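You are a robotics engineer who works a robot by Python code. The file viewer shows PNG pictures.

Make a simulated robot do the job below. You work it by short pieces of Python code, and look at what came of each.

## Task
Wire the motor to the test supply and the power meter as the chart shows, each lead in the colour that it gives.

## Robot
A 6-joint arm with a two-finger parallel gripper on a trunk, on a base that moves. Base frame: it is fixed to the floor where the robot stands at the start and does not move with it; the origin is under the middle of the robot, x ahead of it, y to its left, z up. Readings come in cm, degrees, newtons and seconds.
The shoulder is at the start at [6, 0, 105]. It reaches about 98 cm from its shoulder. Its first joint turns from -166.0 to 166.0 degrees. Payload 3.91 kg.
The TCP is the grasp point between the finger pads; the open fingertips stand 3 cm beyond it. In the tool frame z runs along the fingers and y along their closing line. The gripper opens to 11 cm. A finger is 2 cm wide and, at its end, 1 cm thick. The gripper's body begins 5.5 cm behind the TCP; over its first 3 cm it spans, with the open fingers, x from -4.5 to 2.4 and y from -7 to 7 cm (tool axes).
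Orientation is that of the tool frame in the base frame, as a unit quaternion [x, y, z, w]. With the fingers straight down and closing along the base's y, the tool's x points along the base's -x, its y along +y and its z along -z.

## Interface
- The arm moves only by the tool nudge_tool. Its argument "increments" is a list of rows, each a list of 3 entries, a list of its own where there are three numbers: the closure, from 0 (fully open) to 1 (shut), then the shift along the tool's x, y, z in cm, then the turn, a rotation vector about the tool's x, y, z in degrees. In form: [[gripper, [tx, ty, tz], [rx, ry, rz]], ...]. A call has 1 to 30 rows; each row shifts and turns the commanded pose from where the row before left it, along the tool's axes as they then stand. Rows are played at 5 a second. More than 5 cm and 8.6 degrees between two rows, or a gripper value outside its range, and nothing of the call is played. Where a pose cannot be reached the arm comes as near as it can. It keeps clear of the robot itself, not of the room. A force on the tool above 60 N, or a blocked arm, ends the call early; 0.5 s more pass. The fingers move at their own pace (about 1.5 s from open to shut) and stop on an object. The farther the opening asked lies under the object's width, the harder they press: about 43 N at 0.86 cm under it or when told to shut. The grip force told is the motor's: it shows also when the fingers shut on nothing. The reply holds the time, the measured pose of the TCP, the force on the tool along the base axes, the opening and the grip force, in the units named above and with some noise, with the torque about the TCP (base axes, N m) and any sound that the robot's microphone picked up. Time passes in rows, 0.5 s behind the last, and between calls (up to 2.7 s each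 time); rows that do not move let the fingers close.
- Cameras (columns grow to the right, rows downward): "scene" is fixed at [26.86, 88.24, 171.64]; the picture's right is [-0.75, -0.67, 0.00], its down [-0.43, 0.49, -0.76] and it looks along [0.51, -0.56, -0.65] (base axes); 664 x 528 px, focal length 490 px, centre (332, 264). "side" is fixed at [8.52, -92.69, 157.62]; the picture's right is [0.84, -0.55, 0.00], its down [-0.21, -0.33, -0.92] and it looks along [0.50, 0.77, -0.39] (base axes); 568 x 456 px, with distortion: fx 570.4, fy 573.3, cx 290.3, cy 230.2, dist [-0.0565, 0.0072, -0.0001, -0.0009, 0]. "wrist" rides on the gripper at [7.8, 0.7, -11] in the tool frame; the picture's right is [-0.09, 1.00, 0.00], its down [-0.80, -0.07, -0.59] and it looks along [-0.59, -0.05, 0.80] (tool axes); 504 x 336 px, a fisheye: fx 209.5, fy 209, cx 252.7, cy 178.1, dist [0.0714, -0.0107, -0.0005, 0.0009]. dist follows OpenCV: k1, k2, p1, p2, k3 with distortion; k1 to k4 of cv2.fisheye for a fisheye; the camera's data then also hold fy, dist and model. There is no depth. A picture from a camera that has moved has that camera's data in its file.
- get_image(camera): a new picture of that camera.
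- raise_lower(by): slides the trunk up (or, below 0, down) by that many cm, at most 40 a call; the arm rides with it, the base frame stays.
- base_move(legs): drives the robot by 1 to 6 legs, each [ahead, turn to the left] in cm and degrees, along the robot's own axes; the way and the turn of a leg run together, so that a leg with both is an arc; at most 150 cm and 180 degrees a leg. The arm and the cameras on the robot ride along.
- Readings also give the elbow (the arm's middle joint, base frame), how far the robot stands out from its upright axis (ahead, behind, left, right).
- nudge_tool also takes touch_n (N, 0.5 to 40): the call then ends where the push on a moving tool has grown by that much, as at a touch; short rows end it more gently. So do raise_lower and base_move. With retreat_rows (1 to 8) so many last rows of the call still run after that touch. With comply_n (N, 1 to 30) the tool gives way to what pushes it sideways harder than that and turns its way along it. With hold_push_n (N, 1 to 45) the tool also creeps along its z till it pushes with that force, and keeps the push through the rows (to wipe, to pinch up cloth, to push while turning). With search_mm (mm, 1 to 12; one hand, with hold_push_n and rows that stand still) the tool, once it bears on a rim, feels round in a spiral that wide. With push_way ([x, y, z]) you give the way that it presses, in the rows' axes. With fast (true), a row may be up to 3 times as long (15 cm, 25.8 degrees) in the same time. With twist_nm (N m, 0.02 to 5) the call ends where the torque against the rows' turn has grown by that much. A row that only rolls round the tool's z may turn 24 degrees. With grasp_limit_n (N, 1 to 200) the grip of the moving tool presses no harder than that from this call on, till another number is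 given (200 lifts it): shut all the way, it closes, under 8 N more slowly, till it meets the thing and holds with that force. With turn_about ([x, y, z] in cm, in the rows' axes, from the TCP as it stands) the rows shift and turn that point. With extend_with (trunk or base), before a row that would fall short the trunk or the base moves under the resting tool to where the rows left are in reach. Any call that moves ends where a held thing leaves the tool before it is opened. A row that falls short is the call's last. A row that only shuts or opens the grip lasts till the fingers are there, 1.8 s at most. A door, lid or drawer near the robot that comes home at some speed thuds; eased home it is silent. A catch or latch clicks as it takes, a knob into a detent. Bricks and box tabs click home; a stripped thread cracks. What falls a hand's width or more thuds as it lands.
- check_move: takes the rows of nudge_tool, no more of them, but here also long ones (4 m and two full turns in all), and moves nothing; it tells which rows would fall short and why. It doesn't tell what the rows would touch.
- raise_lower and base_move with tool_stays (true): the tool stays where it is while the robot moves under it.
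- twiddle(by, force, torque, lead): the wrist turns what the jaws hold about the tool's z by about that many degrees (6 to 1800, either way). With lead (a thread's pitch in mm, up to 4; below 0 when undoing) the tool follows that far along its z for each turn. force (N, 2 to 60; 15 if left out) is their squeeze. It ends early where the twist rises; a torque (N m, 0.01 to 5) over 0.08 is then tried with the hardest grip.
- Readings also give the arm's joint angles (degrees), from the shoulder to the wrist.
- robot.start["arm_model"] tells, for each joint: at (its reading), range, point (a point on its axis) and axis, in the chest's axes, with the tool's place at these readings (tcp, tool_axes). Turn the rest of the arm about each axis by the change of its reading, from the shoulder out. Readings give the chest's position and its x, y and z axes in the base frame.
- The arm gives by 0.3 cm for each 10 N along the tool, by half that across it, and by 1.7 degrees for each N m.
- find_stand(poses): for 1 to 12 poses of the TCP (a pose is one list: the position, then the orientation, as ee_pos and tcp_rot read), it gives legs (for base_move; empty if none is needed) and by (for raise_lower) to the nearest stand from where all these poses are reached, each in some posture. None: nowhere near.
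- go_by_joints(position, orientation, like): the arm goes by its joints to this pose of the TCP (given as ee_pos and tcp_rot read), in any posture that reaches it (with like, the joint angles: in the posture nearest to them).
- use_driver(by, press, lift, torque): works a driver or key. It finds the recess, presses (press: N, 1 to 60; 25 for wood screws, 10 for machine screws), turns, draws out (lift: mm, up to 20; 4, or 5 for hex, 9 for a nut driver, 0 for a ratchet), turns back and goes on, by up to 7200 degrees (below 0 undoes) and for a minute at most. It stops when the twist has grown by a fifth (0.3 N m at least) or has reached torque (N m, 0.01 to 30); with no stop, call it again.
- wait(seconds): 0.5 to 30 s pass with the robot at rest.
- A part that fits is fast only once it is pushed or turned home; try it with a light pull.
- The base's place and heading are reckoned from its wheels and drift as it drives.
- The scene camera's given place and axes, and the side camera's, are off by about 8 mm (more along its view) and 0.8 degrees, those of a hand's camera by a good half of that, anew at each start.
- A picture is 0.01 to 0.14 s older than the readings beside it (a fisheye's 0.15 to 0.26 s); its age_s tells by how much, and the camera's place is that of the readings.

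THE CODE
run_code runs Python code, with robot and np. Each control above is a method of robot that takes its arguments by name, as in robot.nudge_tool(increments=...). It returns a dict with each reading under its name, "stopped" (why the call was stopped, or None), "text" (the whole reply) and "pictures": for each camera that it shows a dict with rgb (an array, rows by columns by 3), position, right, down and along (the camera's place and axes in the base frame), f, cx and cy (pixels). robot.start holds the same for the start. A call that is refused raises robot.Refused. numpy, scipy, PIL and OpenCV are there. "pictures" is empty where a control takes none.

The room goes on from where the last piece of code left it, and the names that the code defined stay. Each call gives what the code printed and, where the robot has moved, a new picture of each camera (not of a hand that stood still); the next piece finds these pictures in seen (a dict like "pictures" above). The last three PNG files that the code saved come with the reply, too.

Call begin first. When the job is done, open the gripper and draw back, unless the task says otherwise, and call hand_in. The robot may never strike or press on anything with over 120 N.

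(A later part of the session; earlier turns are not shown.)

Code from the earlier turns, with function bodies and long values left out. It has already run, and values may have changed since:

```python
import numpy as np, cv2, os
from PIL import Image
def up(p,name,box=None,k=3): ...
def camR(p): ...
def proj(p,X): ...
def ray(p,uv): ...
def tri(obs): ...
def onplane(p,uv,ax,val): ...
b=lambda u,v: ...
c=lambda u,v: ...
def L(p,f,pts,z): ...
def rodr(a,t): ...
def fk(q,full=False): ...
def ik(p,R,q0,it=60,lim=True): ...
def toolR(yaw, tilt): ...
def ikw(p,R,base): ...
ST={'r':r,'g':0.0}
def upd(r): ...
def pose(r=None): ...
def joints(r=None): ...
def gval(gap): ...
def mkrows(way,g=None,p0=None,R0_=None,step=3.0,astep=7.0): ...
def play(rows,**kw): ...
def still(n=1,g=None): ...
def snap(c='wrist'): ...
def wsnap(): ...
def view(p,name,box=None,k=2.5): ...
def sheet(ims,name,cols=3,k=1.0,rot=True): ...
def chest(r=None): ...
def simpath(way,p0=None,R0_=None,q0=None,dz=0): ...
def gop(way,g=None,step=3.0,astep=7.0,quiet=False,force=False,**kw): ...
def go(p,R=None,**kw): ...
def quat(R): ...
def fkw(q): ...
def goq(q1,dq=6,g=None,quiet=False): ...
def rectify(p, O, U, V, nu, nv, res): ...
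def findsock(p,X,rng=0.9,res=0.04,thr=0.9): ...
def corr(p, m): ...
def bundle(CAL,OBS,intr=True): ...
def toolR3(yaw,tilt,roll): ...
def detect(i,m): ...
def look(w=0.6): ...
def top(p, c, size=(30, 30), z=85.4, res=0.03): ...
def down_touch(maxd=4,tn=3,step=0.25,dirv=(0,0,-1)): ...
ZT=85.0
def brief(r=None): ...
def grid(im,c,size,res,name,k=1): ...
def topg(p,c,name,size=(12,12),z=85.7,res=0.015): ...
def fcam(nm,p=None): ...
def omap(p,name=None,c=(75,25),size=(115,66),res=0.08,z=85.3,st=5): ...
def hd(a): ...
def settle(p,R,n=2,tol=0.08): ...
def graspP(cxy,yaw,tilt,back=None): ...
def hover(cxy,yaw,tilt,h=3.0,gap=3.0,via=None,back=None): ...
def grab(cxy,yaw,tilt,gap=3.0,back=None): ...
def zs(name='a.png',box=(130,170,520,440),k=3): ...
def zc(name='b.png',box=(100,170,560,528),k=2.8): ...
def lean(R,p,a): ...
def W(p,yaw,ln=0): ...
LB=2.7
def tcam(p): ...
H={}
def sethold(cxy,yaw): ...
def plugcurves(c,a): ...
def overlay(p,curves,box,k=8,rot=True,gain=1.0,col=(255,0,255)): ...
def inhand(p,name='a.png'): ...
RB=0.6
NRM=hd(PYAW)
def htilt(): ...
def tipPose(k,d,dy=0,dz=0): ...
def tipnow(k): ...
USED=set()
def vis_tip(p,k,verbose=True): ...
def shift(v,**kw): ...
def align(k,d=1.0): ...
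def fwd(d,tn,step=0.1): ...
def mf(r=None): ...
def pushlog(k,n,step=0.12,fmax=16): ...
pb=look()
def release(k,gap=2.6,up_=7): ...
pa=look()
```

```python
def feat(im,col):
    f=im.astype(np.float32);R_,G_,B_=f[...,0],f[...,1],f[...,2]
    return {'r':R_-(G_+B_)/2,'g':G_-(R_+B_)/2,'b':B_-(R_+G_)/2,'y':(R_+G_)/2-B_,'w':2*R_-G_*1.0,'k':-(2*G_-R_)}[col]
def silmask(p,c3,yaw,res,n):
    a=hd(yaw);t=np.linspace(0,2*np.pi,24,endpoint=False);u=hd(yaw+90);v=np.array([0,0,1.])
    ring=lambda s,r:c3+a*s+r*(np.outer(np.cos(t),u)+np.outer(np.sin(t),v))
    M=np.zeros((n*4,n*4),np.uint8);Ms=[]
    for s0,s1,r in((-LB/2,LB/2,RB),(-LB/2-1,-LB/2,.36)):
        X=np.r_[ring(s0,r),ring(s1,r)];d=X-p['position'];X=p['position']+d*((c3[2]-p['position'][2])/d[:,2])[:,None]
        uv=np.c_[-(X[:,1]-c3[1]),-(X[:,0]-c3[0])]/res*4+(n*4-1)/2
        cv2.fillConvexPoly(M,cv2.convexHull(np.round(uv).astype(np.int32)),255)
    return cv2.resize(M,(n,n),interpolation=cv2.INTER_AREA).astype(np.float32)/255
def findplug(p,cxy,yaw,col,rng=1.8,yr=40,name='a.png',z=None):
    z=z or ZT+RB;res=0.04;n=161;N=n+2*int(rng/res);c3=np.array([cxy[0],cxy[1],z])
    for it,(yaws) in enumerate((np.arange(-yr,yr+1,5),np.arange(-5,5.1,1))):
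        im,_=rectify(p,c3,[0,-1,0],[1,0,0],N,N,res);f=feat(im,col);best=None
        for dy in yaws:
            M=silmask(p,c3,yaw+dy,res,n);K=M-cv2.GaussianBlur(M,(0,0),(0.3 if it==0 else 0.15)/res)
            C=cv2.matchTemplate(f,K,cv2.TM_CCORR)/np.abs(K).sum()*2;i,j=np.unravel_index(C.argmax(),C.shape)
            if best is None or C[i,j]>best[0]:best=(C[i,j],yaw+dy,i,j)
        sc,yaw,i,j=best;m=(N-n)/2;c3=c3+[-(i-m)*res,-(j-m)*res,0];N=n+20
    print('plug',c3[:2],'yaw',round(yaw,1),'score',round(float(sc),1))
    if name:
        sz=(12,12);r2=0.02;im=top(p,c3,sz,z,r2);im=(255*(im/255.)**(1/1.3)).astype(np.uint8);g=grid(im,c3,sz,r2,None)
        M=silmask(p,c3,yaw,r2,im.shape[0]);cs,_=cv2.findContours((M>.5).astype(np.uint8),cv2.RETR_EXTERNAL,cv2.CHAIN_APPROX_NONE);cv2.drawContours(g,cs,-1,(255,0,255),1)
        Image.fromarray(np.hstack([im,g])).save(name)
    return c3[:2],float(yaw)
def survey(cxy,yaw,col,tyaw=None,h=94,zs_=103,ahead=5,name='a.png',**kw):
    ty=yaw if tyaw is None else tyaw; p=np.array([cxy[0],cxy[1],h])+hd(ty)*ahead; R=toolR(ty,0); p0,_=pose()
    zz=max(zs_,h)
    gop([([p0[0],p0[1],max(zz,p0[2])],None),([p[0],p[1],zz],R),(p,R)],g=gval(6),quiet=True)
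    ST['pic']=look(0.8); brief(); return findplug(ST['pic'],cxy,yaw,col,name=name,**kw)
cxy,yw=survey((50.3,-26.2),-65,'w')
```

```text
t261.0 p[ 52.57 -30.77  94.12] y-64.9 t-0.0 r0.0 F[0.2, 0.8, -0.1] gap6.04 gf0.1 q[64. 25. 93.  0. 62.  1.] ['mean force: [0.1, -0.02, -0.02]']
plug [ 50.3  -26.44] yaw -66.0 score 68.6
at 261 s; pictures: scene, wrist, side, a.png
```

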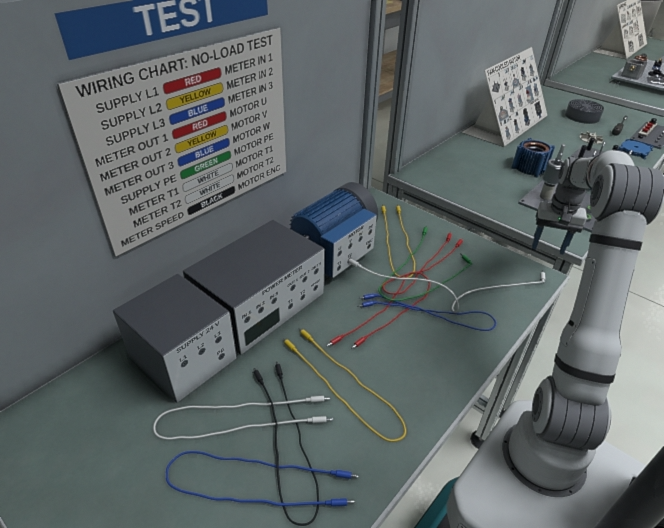

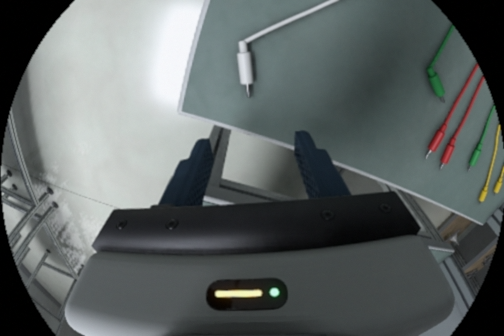

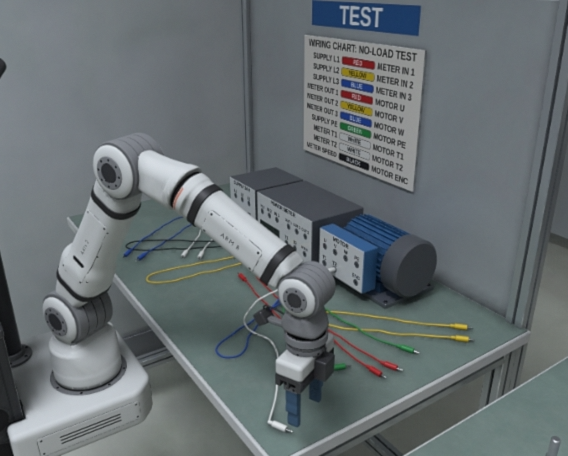

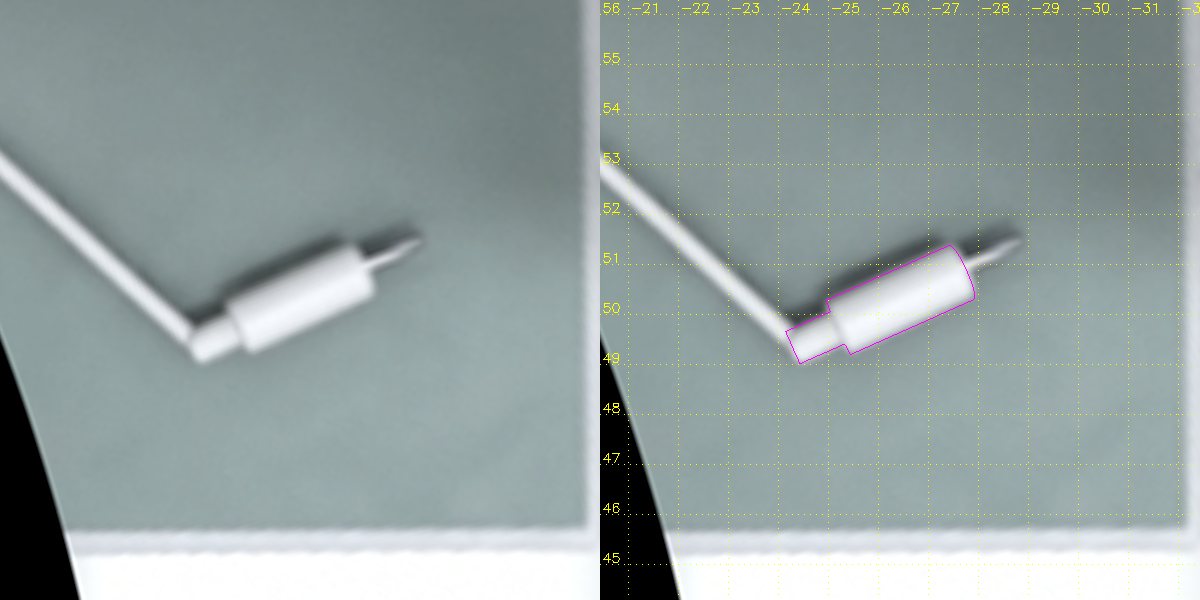

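```python
def pick(cxy,yw,tilt=25,gap=3.0,name='b.png',lift=6):
    p,R=graspP(cxy,yw,tilt); p0,_=pose()
    gop([(p+[0,0,5],R),(p+[0,0,2.5],R)],g=gval(gap),quiet=True,astep=6)
    grab(cxy,yw,tilt,gap); sethold(cxy,yw)
    go(pose()[0]+[0,0,lift],None,step=1.0,quiet=True); ST['pic']=look(); brief(); inhand(ST['pic'],name)
def carry(k,vias,d=3.0,over=8):
    p,R=tipPose(k,d); way=list(vias)+[(p+[-2,0,over],R),(p,R)]
    gop(way,step=1.5,astep=4,quiet=True); play(still(2)); brief()
pick(cxy,yw)
carry('T2',[([54,-20,106],toolR(-55,20)),([66,8,112],toolR(-10,18))])
view(look(),'a.png',(150,60,360,220),4)
```

```text
t266.4 p[ 49.72 -25.37  88.06] y-66.2 t25.0 r-0.0 F[0.0, -0.2, 1.0] gap3.04 gf0.1 q[ 64.  13. 126.  -4.  16.   6.] ["stopped in row 7: the force on the tool changed by as much as was asked; the commanded pose now lies on the row's line, as far along as the tool got"]
above table -0.06
t267.6 p[ 49.73 -25.36  88.06] y-66.0 t25.1 r-0.1 F[0.8, -0.1, 0.4] gap1.0 gf43.0 q[ 64.  13. 126.  -4.  16.   6.] ['mean force: [0.35, 0.28, 0.4]']
held centre [-0.06  0.    2.74] axis [-0.91  0.    0.42]
t269.8 p[ 49.67 -25.27  94.19] y-66.0 t25.0 r-0.0 F[-0.1, -0.4, 0.0] gap1.0 gf43.2 q[ 64.   8. 122.  -3.  26.   5.] ['mean force: [0.08, -0.04, -0.13]']
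t282.2 p[82.67 26.73 91.87] y0.5 t25.3 r0.1 F[0.7, -0.7, 0.3] gap1.0 gf42.9 q[-10.  17. 113. -10.  26.  18.] ['mean force: [0.03, 0.12, -0.07]']
at 283 s; pictures: scene, wrist, side, b.png, a.png
```

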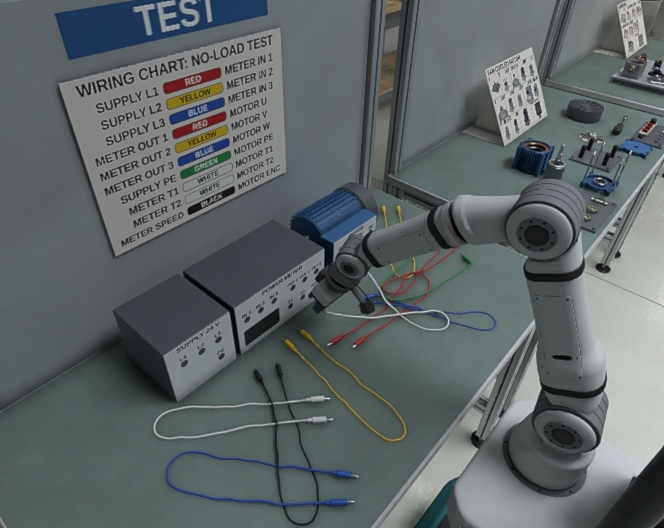

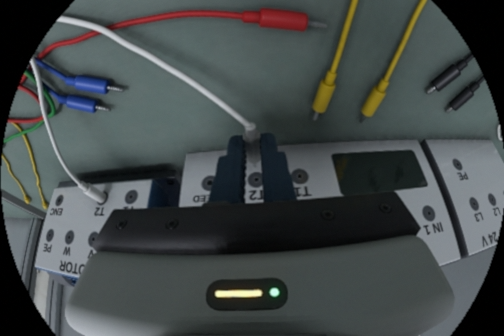

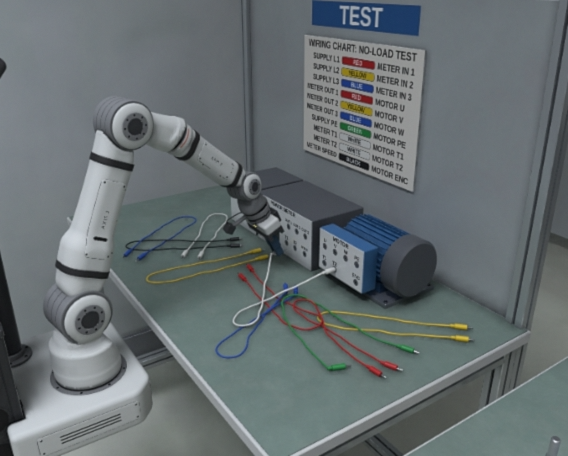

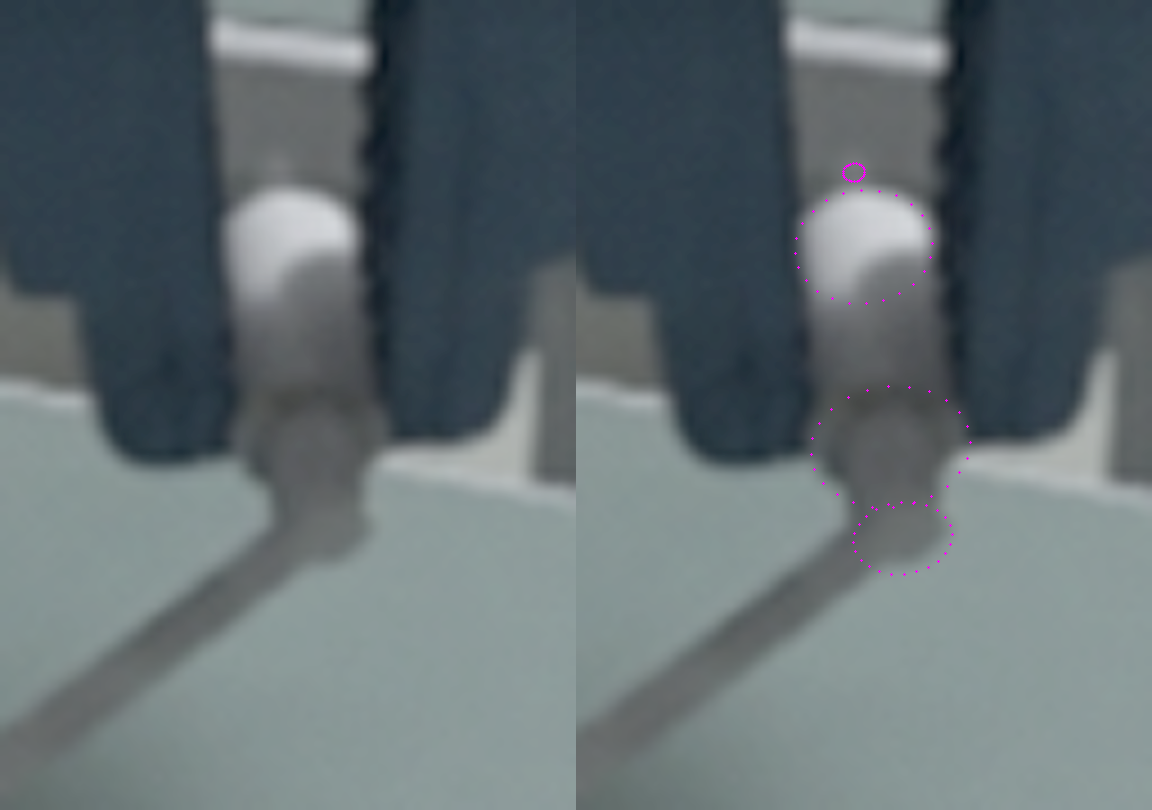

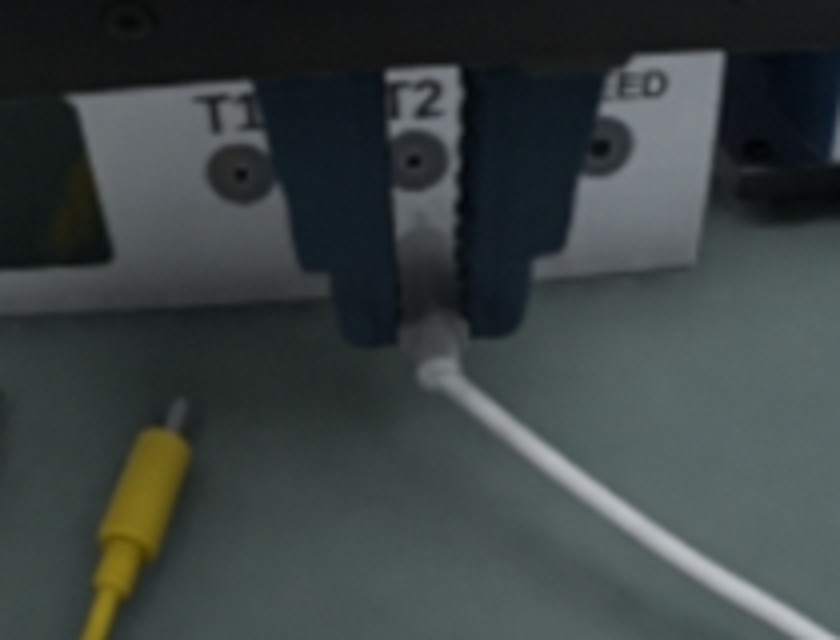

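```python
def sethold(cxy,yaw,tilt=None):
    p,R=pose(); tilt=round(np.degrees(np.arctan2(-R[2,0],-R[2,2])),1)
    al=(np.array([cxy[0],cxy[1],0])-p)@hd(yaw); t=np.radians(tilt)
    Rt=toolR(0,tilt); H['c']=Rt.T@np.array([al,0,-(3*np.cos(t)+.95*np.sin(t)-RB)]);H['a']=Rt.T@np.array([1.,0,0]);print('held centre',H['c'],'along',round(al,2),'tilt',tilt)
Rt=toolR(0,25);w=Rt@H['c'];w[2]=-2.52;w[0]+=0.08;H['c']=Rt.T@w
def heard(r): return [l for l in r['text'].split('\n') if l.startswith('heard')]
def step_(k,v,log):
    p,R=pose(); r=play([[ST['g'],[float(x) for x in R.T@np.array(v,float)],[0,0,0]]]+still(3))
    e=tipnow(k);f=mf();log.append(f"{e[0]:.2f}:{f[0]:.0f},{f[1]:.0f},{f[2]:.0f}"+''.join(heard(r)));return e,f,heard(r)
def insert(k,fmax=20,rel=True,do_align=True):
    if do_align: pa,e=align(k,0.8)
    r=fwd(1.2,5,0.1); e=tipnow(k); log=[f'first {e} {mf()} {heard(r)} stopped={bool(r["stopped"])}']; snap_=bool(heard(r)); ok=False
    for i in range(22):
        f=mf(); lat=np.array([0,f[1],f[2]])*0.012*(i>0); lat[np.abs(lat)<0.02]=0
        e,f,h=step_(k,NRM*0.16+np.clip(lat,-.04,.04),log); snap_|=any('snap' in x or 'click' in x for x in h)
        if snap_ and -f[0]>12: ok=True;break
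        if -f[0]>fmax or (e[0]<0.35 and -f[0]>9) or e[0]>2.0: break
    print(' | '.join(log)); dep=e[0]
    if not ok: 
        print('NOT SEATED?',e,f); log=[]
        for i in range(8):
            if mf()[0]>-3:break
            step_(k,-NRM*0.15,log)
        print(' | '.join(log)); return False
    log=[]
    for i in range(10):
        e,f,h=step_(k,-NRM*(0.2 if f[0]<-7 else 0.08),log)
        if f[0]>1.5:break
    step_(k,NRM*0.1,log); print('pull',' | '.join(log))
    if abs(tipnow(k)[0]-dep)>0.15: print('MOVED in pull test'); return False
    print('SEATED',k,round(dep,2))
    if rel: release(k)
    return True
insert('T2')
pa=look(); view(pa,'b.png',(100,0,400,200),3.5)
```

```text
seen [('T1', [0.01, 0.01]), ('MT1', [0.03, -0.01])] tip off [-0.99 -0.04  0.07]
seen [('T1', [0.01, 0.06]), ('MT1', [0.03, 0.06])] tip off [-0.99 -0.04 -0.08]
seen [('T1', [0.06, -0.16]), ('MT1', [-0.0, -0.18])] tip off [-1.02 -0.01  0.11]
first [0.2  0.11 0.02] [-0.4 -0.3  0.9] [] stopped=True | 0.21:-2,2,2 | 0.31:-3,-0,3 | 0.36:-3,0,1 | 0.65:-3,2,1 | 0.67:-5,1,1 | 0.71:-7,1,2 | 0.88:-9,1,2 | 1.06:-9,-1,1 | 1.21:-8,1,0heard: snap | 1.22:-10,0,1 | 1.23:-14,1,2
pull 1.22:-10,1,1 | 1.22:-7,1,1 | 1.23:-0,0,2 | 1.23:2,1,1 | 1.22:0,0,1
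SEATED T2 1.23
t308.2 p[ 83.78  26.72 101.67] y0.5 t25.2 r-0.2 F[-0.1, -0.1, 0.2] gap2.62 gf0.1 q[-10.  12. 102.  -7.  40.  14.]
at 309 s; pictures: scene, wrist, side, b.png
```

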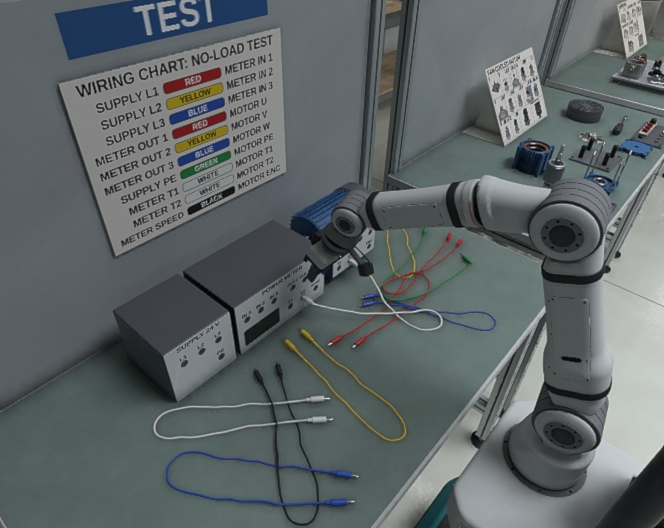

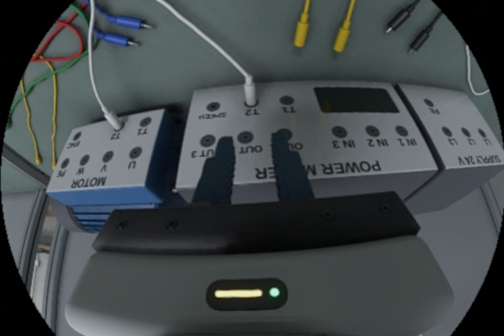

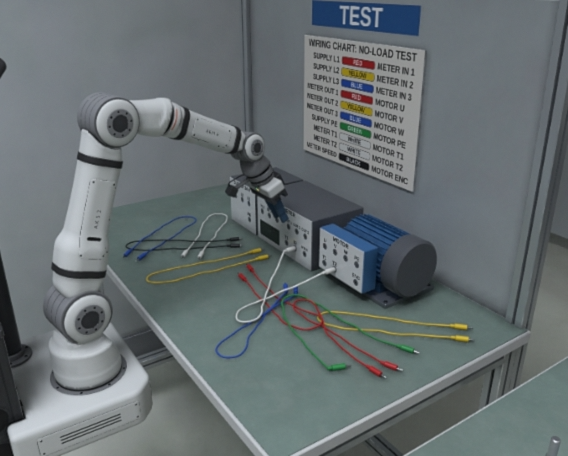

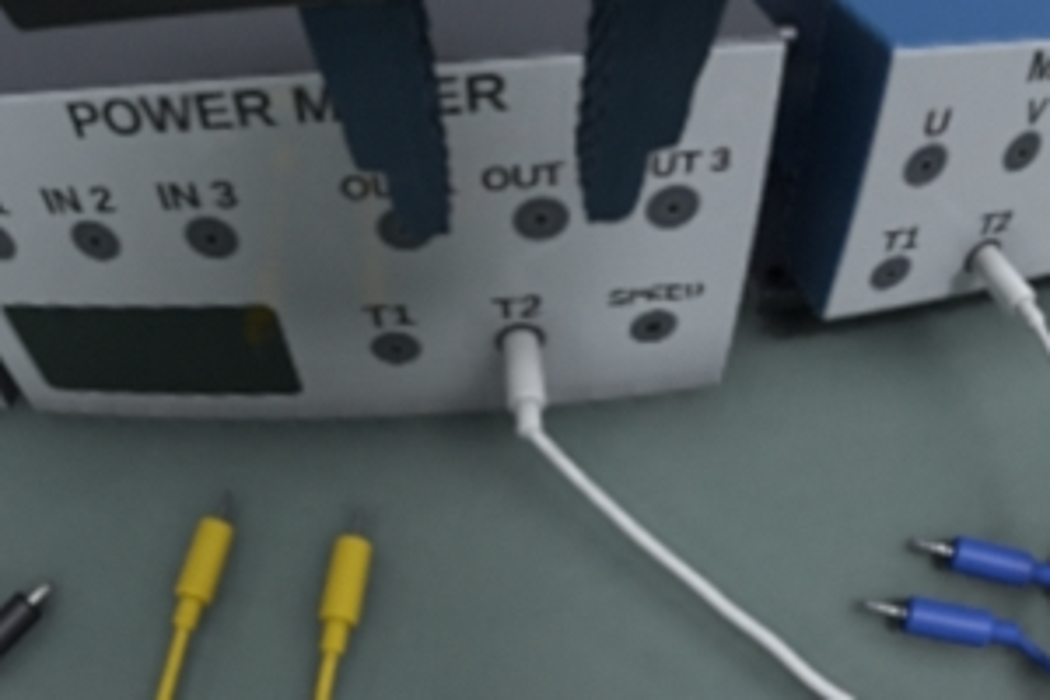

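```python
def align(k,d=1.0):
    p,R=tipPose(k,d); go(p,R,step=1.0,quiet=True); play(still(1))
    for i in range(3):
        pa=look(0.5); e=vis_tip(pa,k)
        if np.hypot(e[1],e[2])<0.11: break
        shift([0,-e[1]*.7,-e[2]*.7])
    return pa,e
gop([([72,12,106],toolR(0,5)),([66,4,102],toolR(0,0))],g=gval(11)); pa=look()
omap(pa,'a.png',(68,5),(50,40),0.04)
omap(fcam('side'),'b.png')
```

```text
t311.5 p[ 65.79   3.8  102.1 ] y-0.1 t-0.1 r0.2 F[0.2, 0.6, 0.0] gap10.97 gf0.1 q[ 22.   2. 112.   0.  66. -21.]
at 312 s; pictures: scene, wrist, side, a.png, b.png
```

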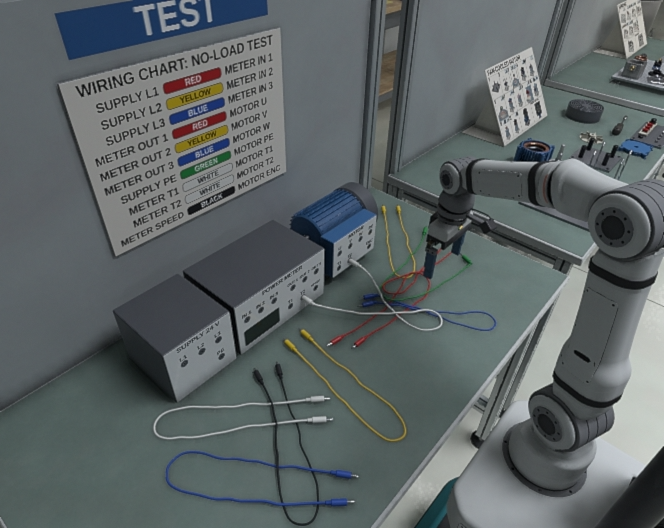

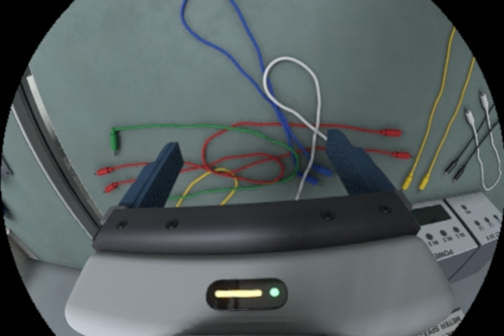

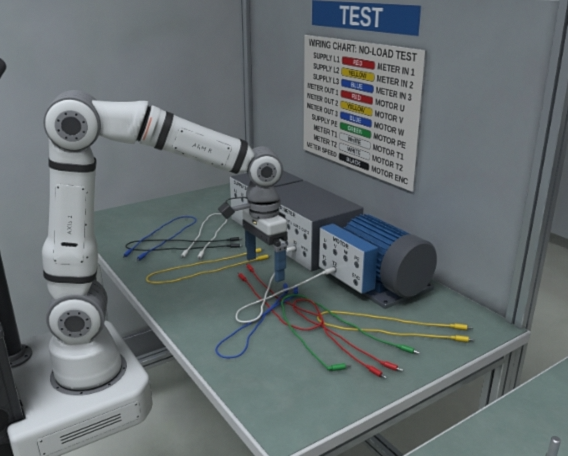

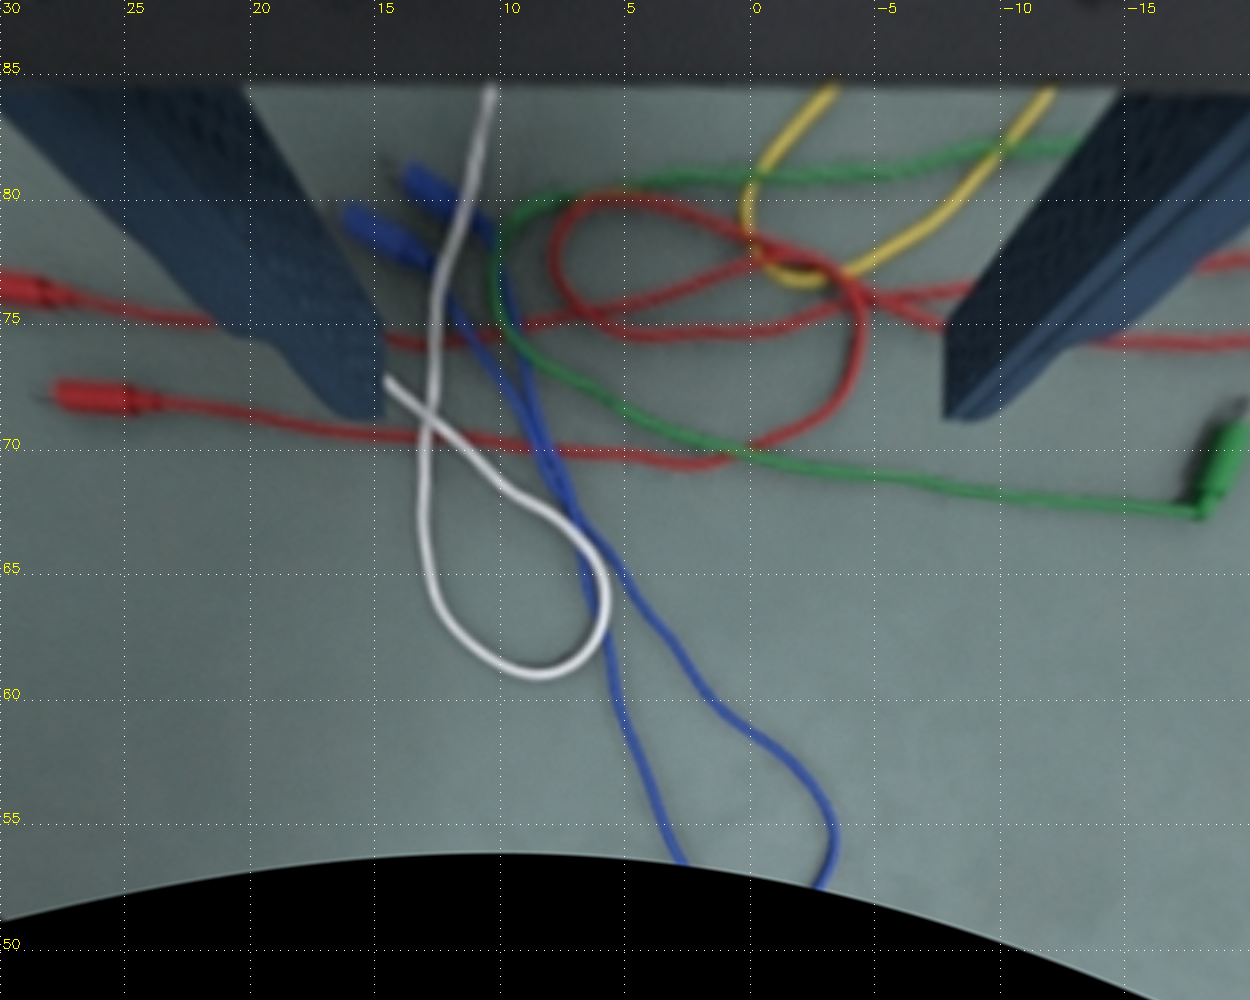

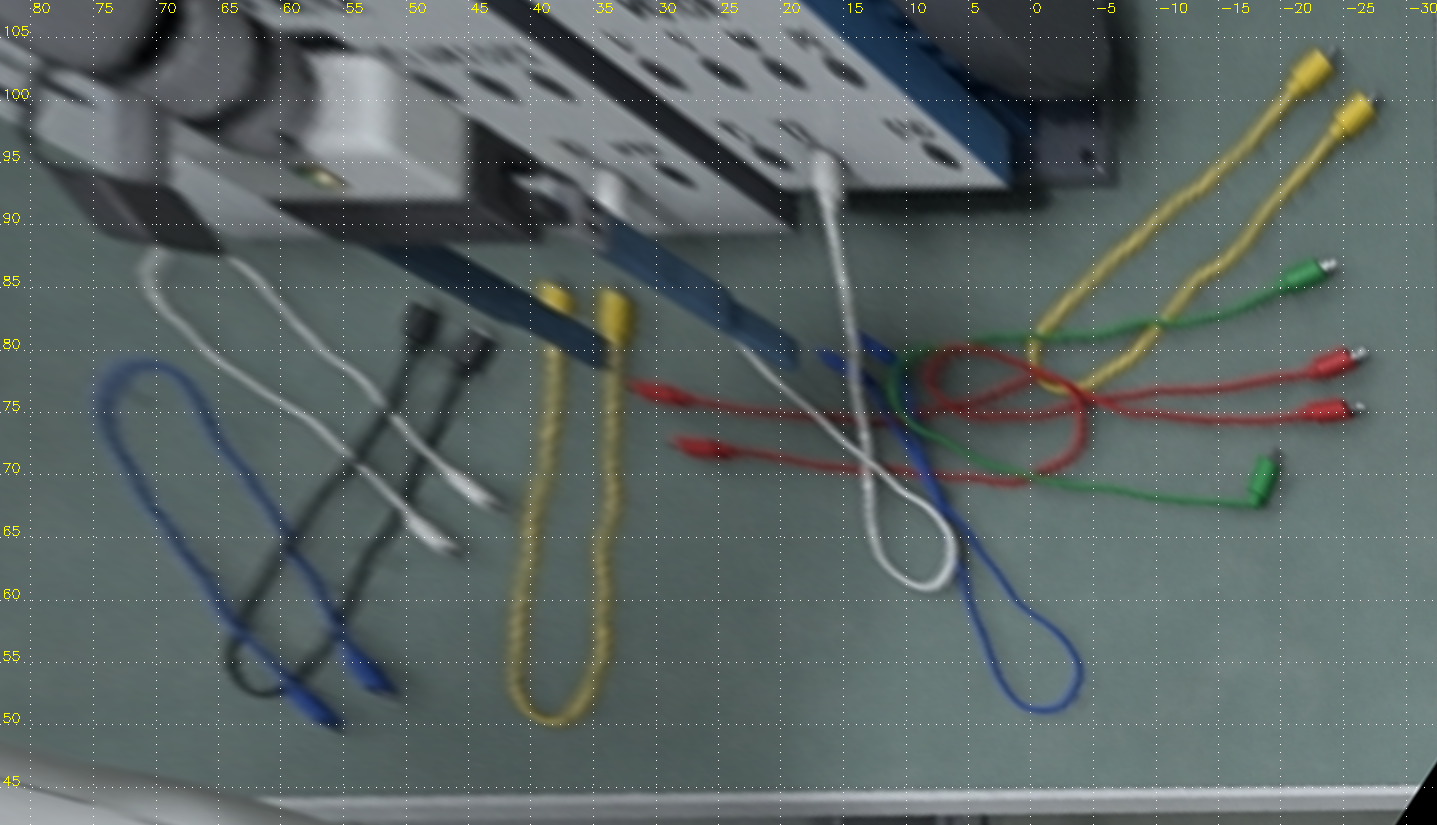

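```python
hover((51.1,-0.8),-90,0,h=4,gap=4); pa=look(); topg(pa,(52,-1),'a.png',(12,12),85.2,0.025)
```

```text
t318.8 p[51.17 -0.9  92.08] y-90.1 t0.1 r-0.4 F[-0.1, -0.6, 0.4] gap4.0 gf0.1 q[ 41.  -6. 137.  -0.  49.  50.]
at 319 s; pictures: scene, wrist, side, a.png
```

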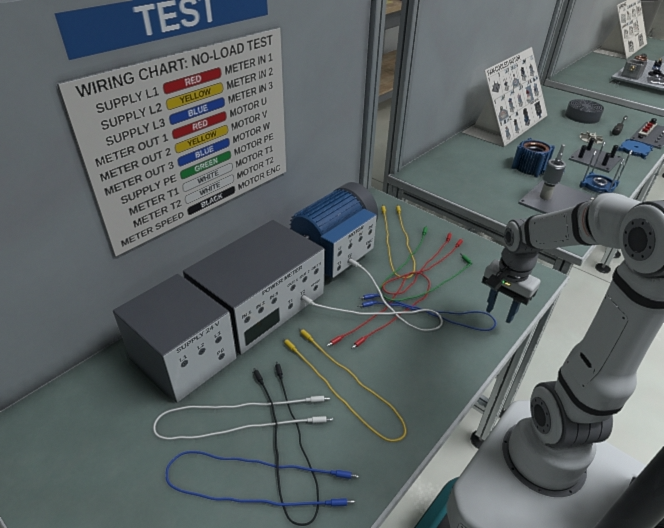

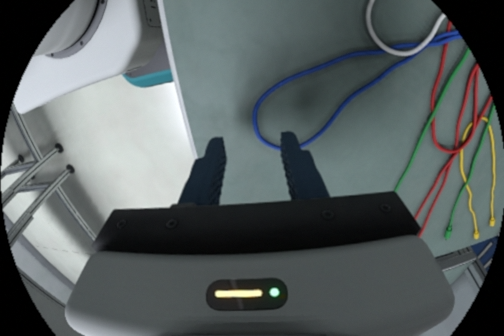

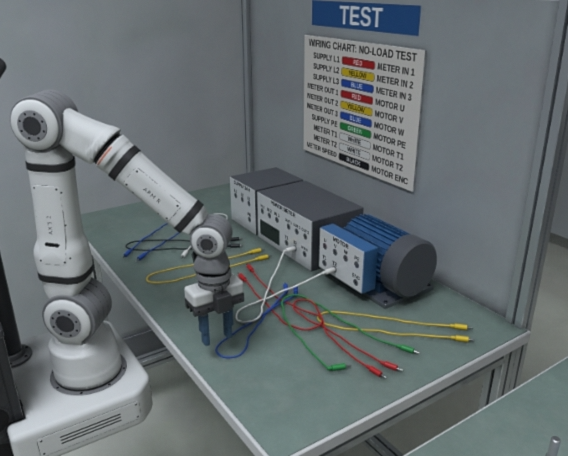

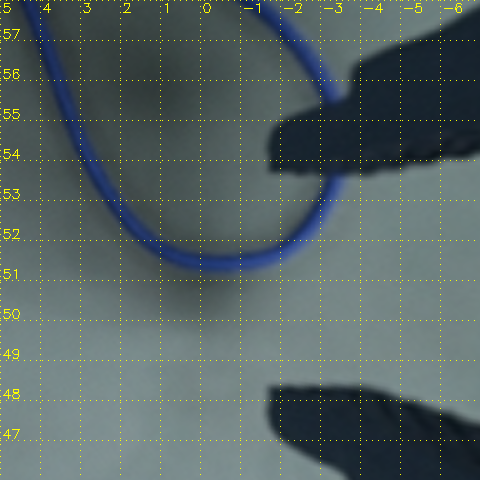

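```python
grab((51.4,-0.5),-90,0,gap=3.5)
gop([([50,-4,90],toolR(-70,0)),([50,-16,90.5],toolR(-30,0)),([52,-28,90],toolR(-10,0))],step=0.8,astep=3)
zs('a.png')
```

```text
t324.2 p[51.47 -0.35 88.  ] y-90.2 t-0.3 r-0.0 F[0.2, -0.4, 0.9] gap3.49 gf0.0 q[ 40.  -1. 141.   0.  41.  51.] ["stopped in row 8: the force on the tool changed by as much as was asked; the commanded pose now lies on the row's line, as far along as the tool got"]
above table 0.0
t325.6 p[51.48 -0.35 88.  ] y-90.2 t-0.3 r-0.0 F[-0.1, 0.8, 0.3] gap0.26 gf42.4 q[ 40.  -1. 141.   0.  41.  51.] ['mean force: [0.09, 0.2, 0.48]']
t334.3 p[ 51.98 -28.06  89.97] y-9.6 t-0.2 r-0.2 F[0.7, 0.7, 0.2] gap0.26 gf42.8 q[ 63.  24. 101.  -0.  54. -53.]
at 334 s; pictures: scene, wrist, side, a.png
```

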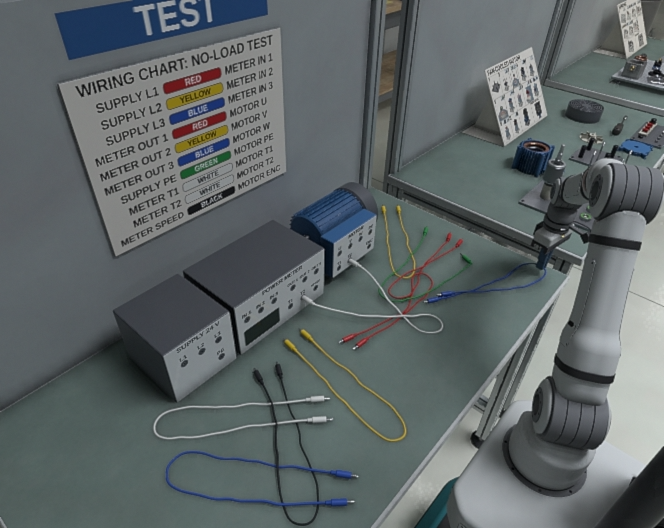

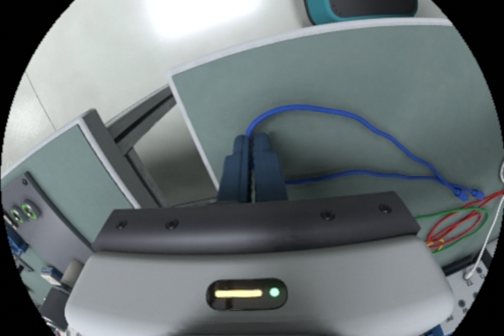

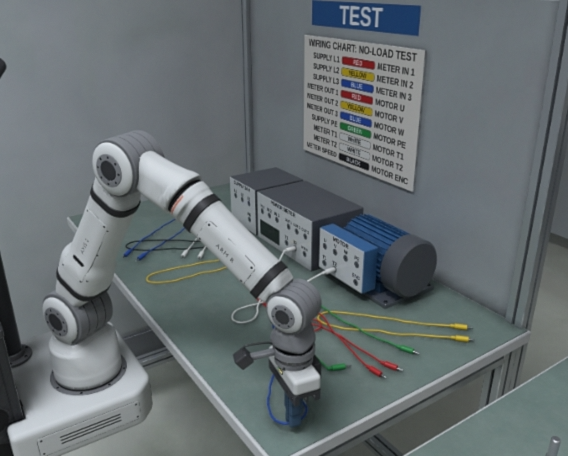

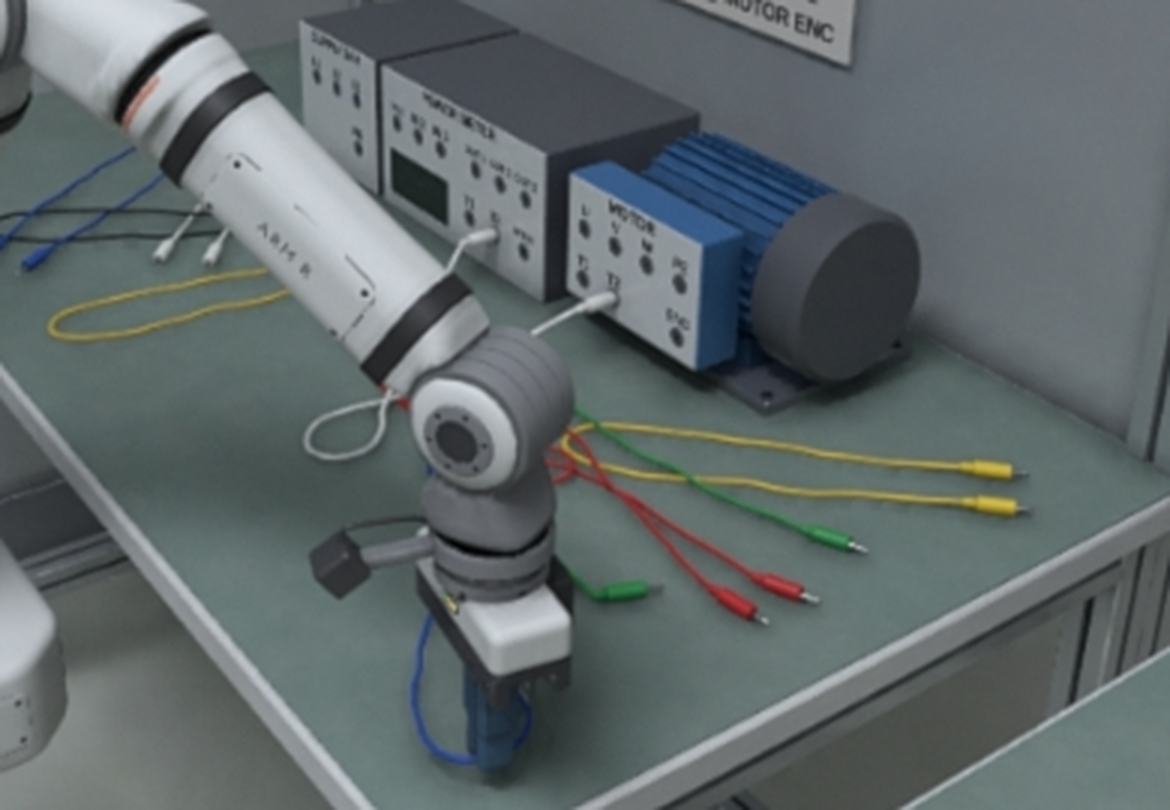

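```python
gop([([50,-28,98],None),([52,-27,88.6],None)],step=1.0)
play(still(3,gval(3))); go([52,-27,100],None)
gop([([62,10,108],toolR(0,0)),([74,52,106],toolR(0,0))],g=0.0,step=4); pa=look()
omap(pa,'a.png',(69,55),(52,42),0.04)
omap(fcam('side'),'b.png')
```

```text
t338.6 p[ 52.03 -26.73  88.77] y-9.8 t-0.3 r-0.3 F[0.0, 0.3, -0.1] gap0.26 gf42.8 q[ 63.  24. 104.  -0.  52. -52.] 
t341.4 p[ 52.12 -27.11 100.02] y-9.9 t-0.0 r0.2 F[-0.7, -0.9, -0.9] gap3.04 gf0.0 q[ 63.  18.  95.   0.  68. -53.] 
t346.1 p[ 73.43  52.3  105.76] y0.3 t-0.2 r-0.2 F[1.3, 0.1, 0.0] gap11.02 gf0.0 q[-36.  24.  77.  -0.  80.  37.]
at 347 s; pictures: scene, wrist, side, a.png, b.png
```

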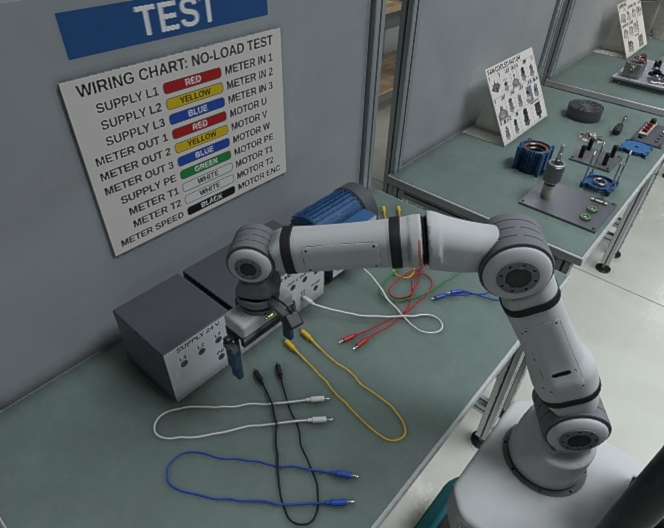

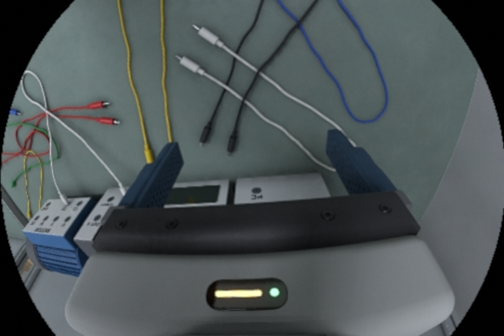

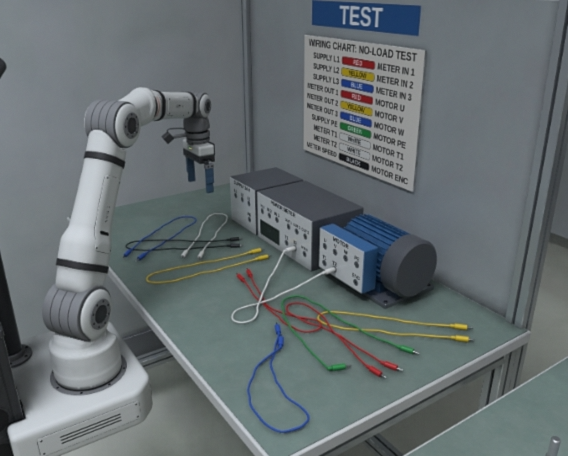

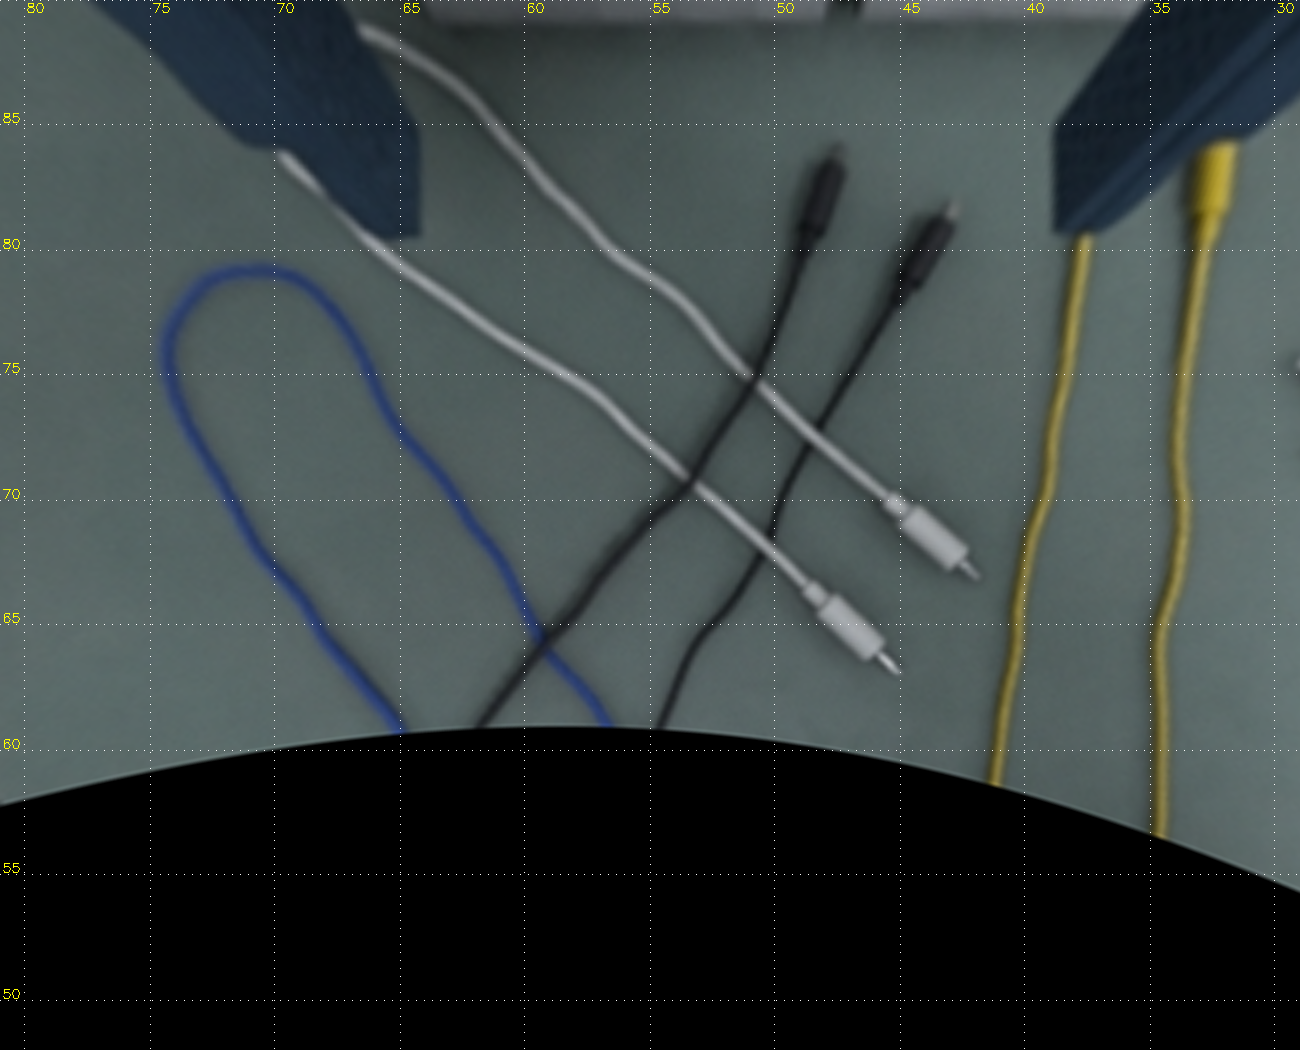

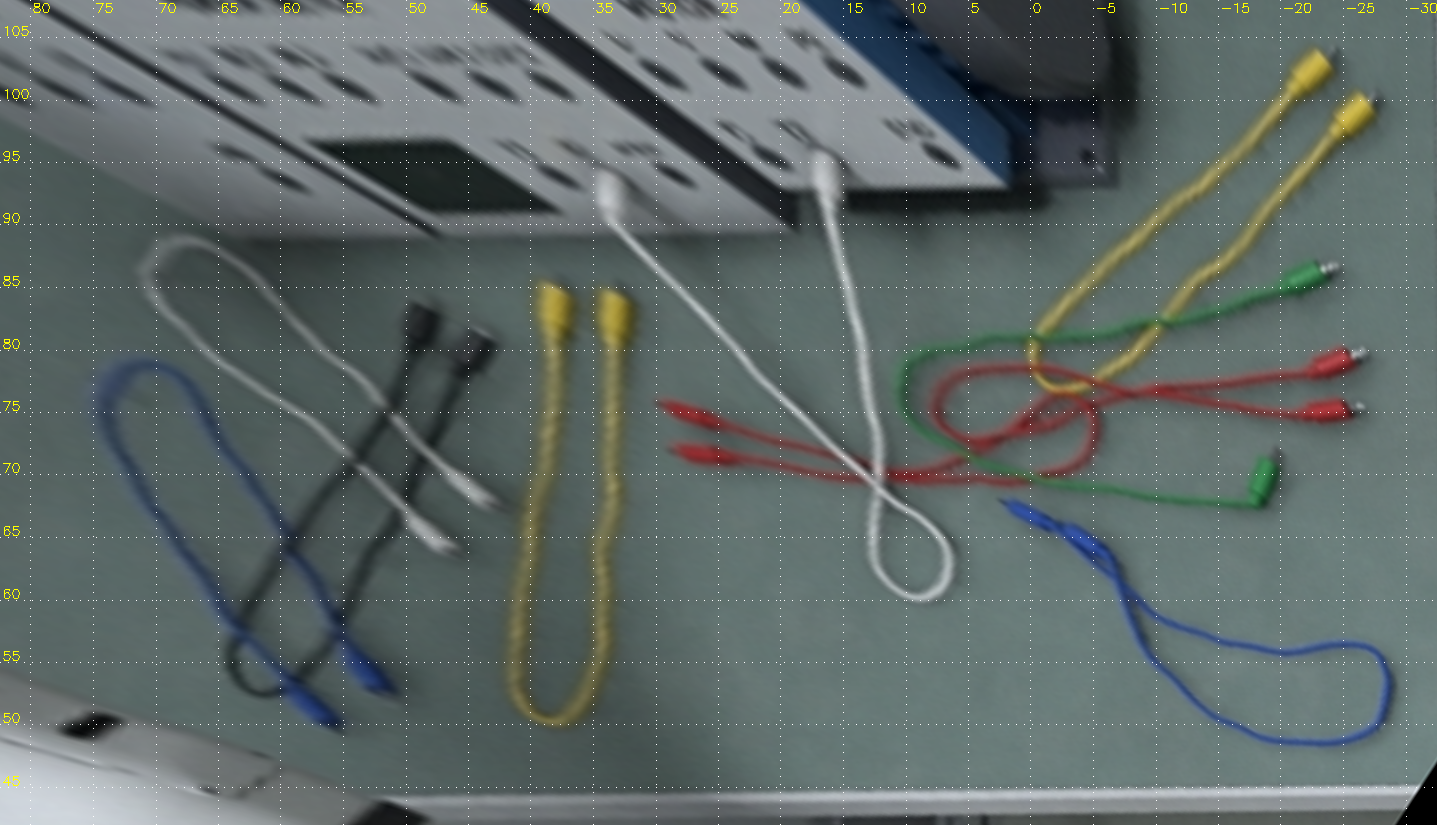

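```python
def feas(cxy,yaws,tilt=25):
    cp,cR=chest()
    for y in yaws:
        p,R=graspP(cxy,y,tilt); q,e=ikw(cR.T@(p-cp),cR.T@R,(0,0,0)); print(y,q.round(0),round(e,3))
c1,y1=survey((68.4,43.6),-136,'w',tyaw=-100,ahead=4)
c2,y2=findplug(ST['pic'],(64.8,47),-135,'w',name='b.png')
feas(c1,[-136,-130,-125,-120]);feas(c2,[-135,-130,-125,-120,-115])
```

```text
t352.6 p[67.82 39.52 94.1 ] y-100.2 t0.1 r0.2 F[0.1, -0.6, -0.6] gap6.0 gf0.1 q[-28.  12. 112.  -0.  55. 128.] ['mean force: [-0.09, 0.07, 0.18]']
plug [68.36 43.76] yaw -131.0 score 44.9
plug [64.72 47.  ] yaw -133.0 score 55.0
-136 [-34.  33.  93.  -4.  79. 172.] 0.001
-130 [-35.  33.  93.  -6.  78. 168.] 0.0
-125 [-36.  33.  94.  -8.  77. 165.] 0.0
-120 [-36.  32.  95. -10.  76. 161.] 0.0
-135 [-39.  32.  95.  -2.  78. 172.] 0.059
-130 [-40.  32.  95.  -4.  77. 172.] 0.001
-125 [-41.  32.  96.  -6.  77. 169.] 0.0
-120 [-41.  32.  96.  -8.  76. 165.] 0.0
-115 [-42.  31.  97.  -9.  76. 162.] 0.0
at 353 s; pictures: scene, wrist, side, a.png, b.png
```

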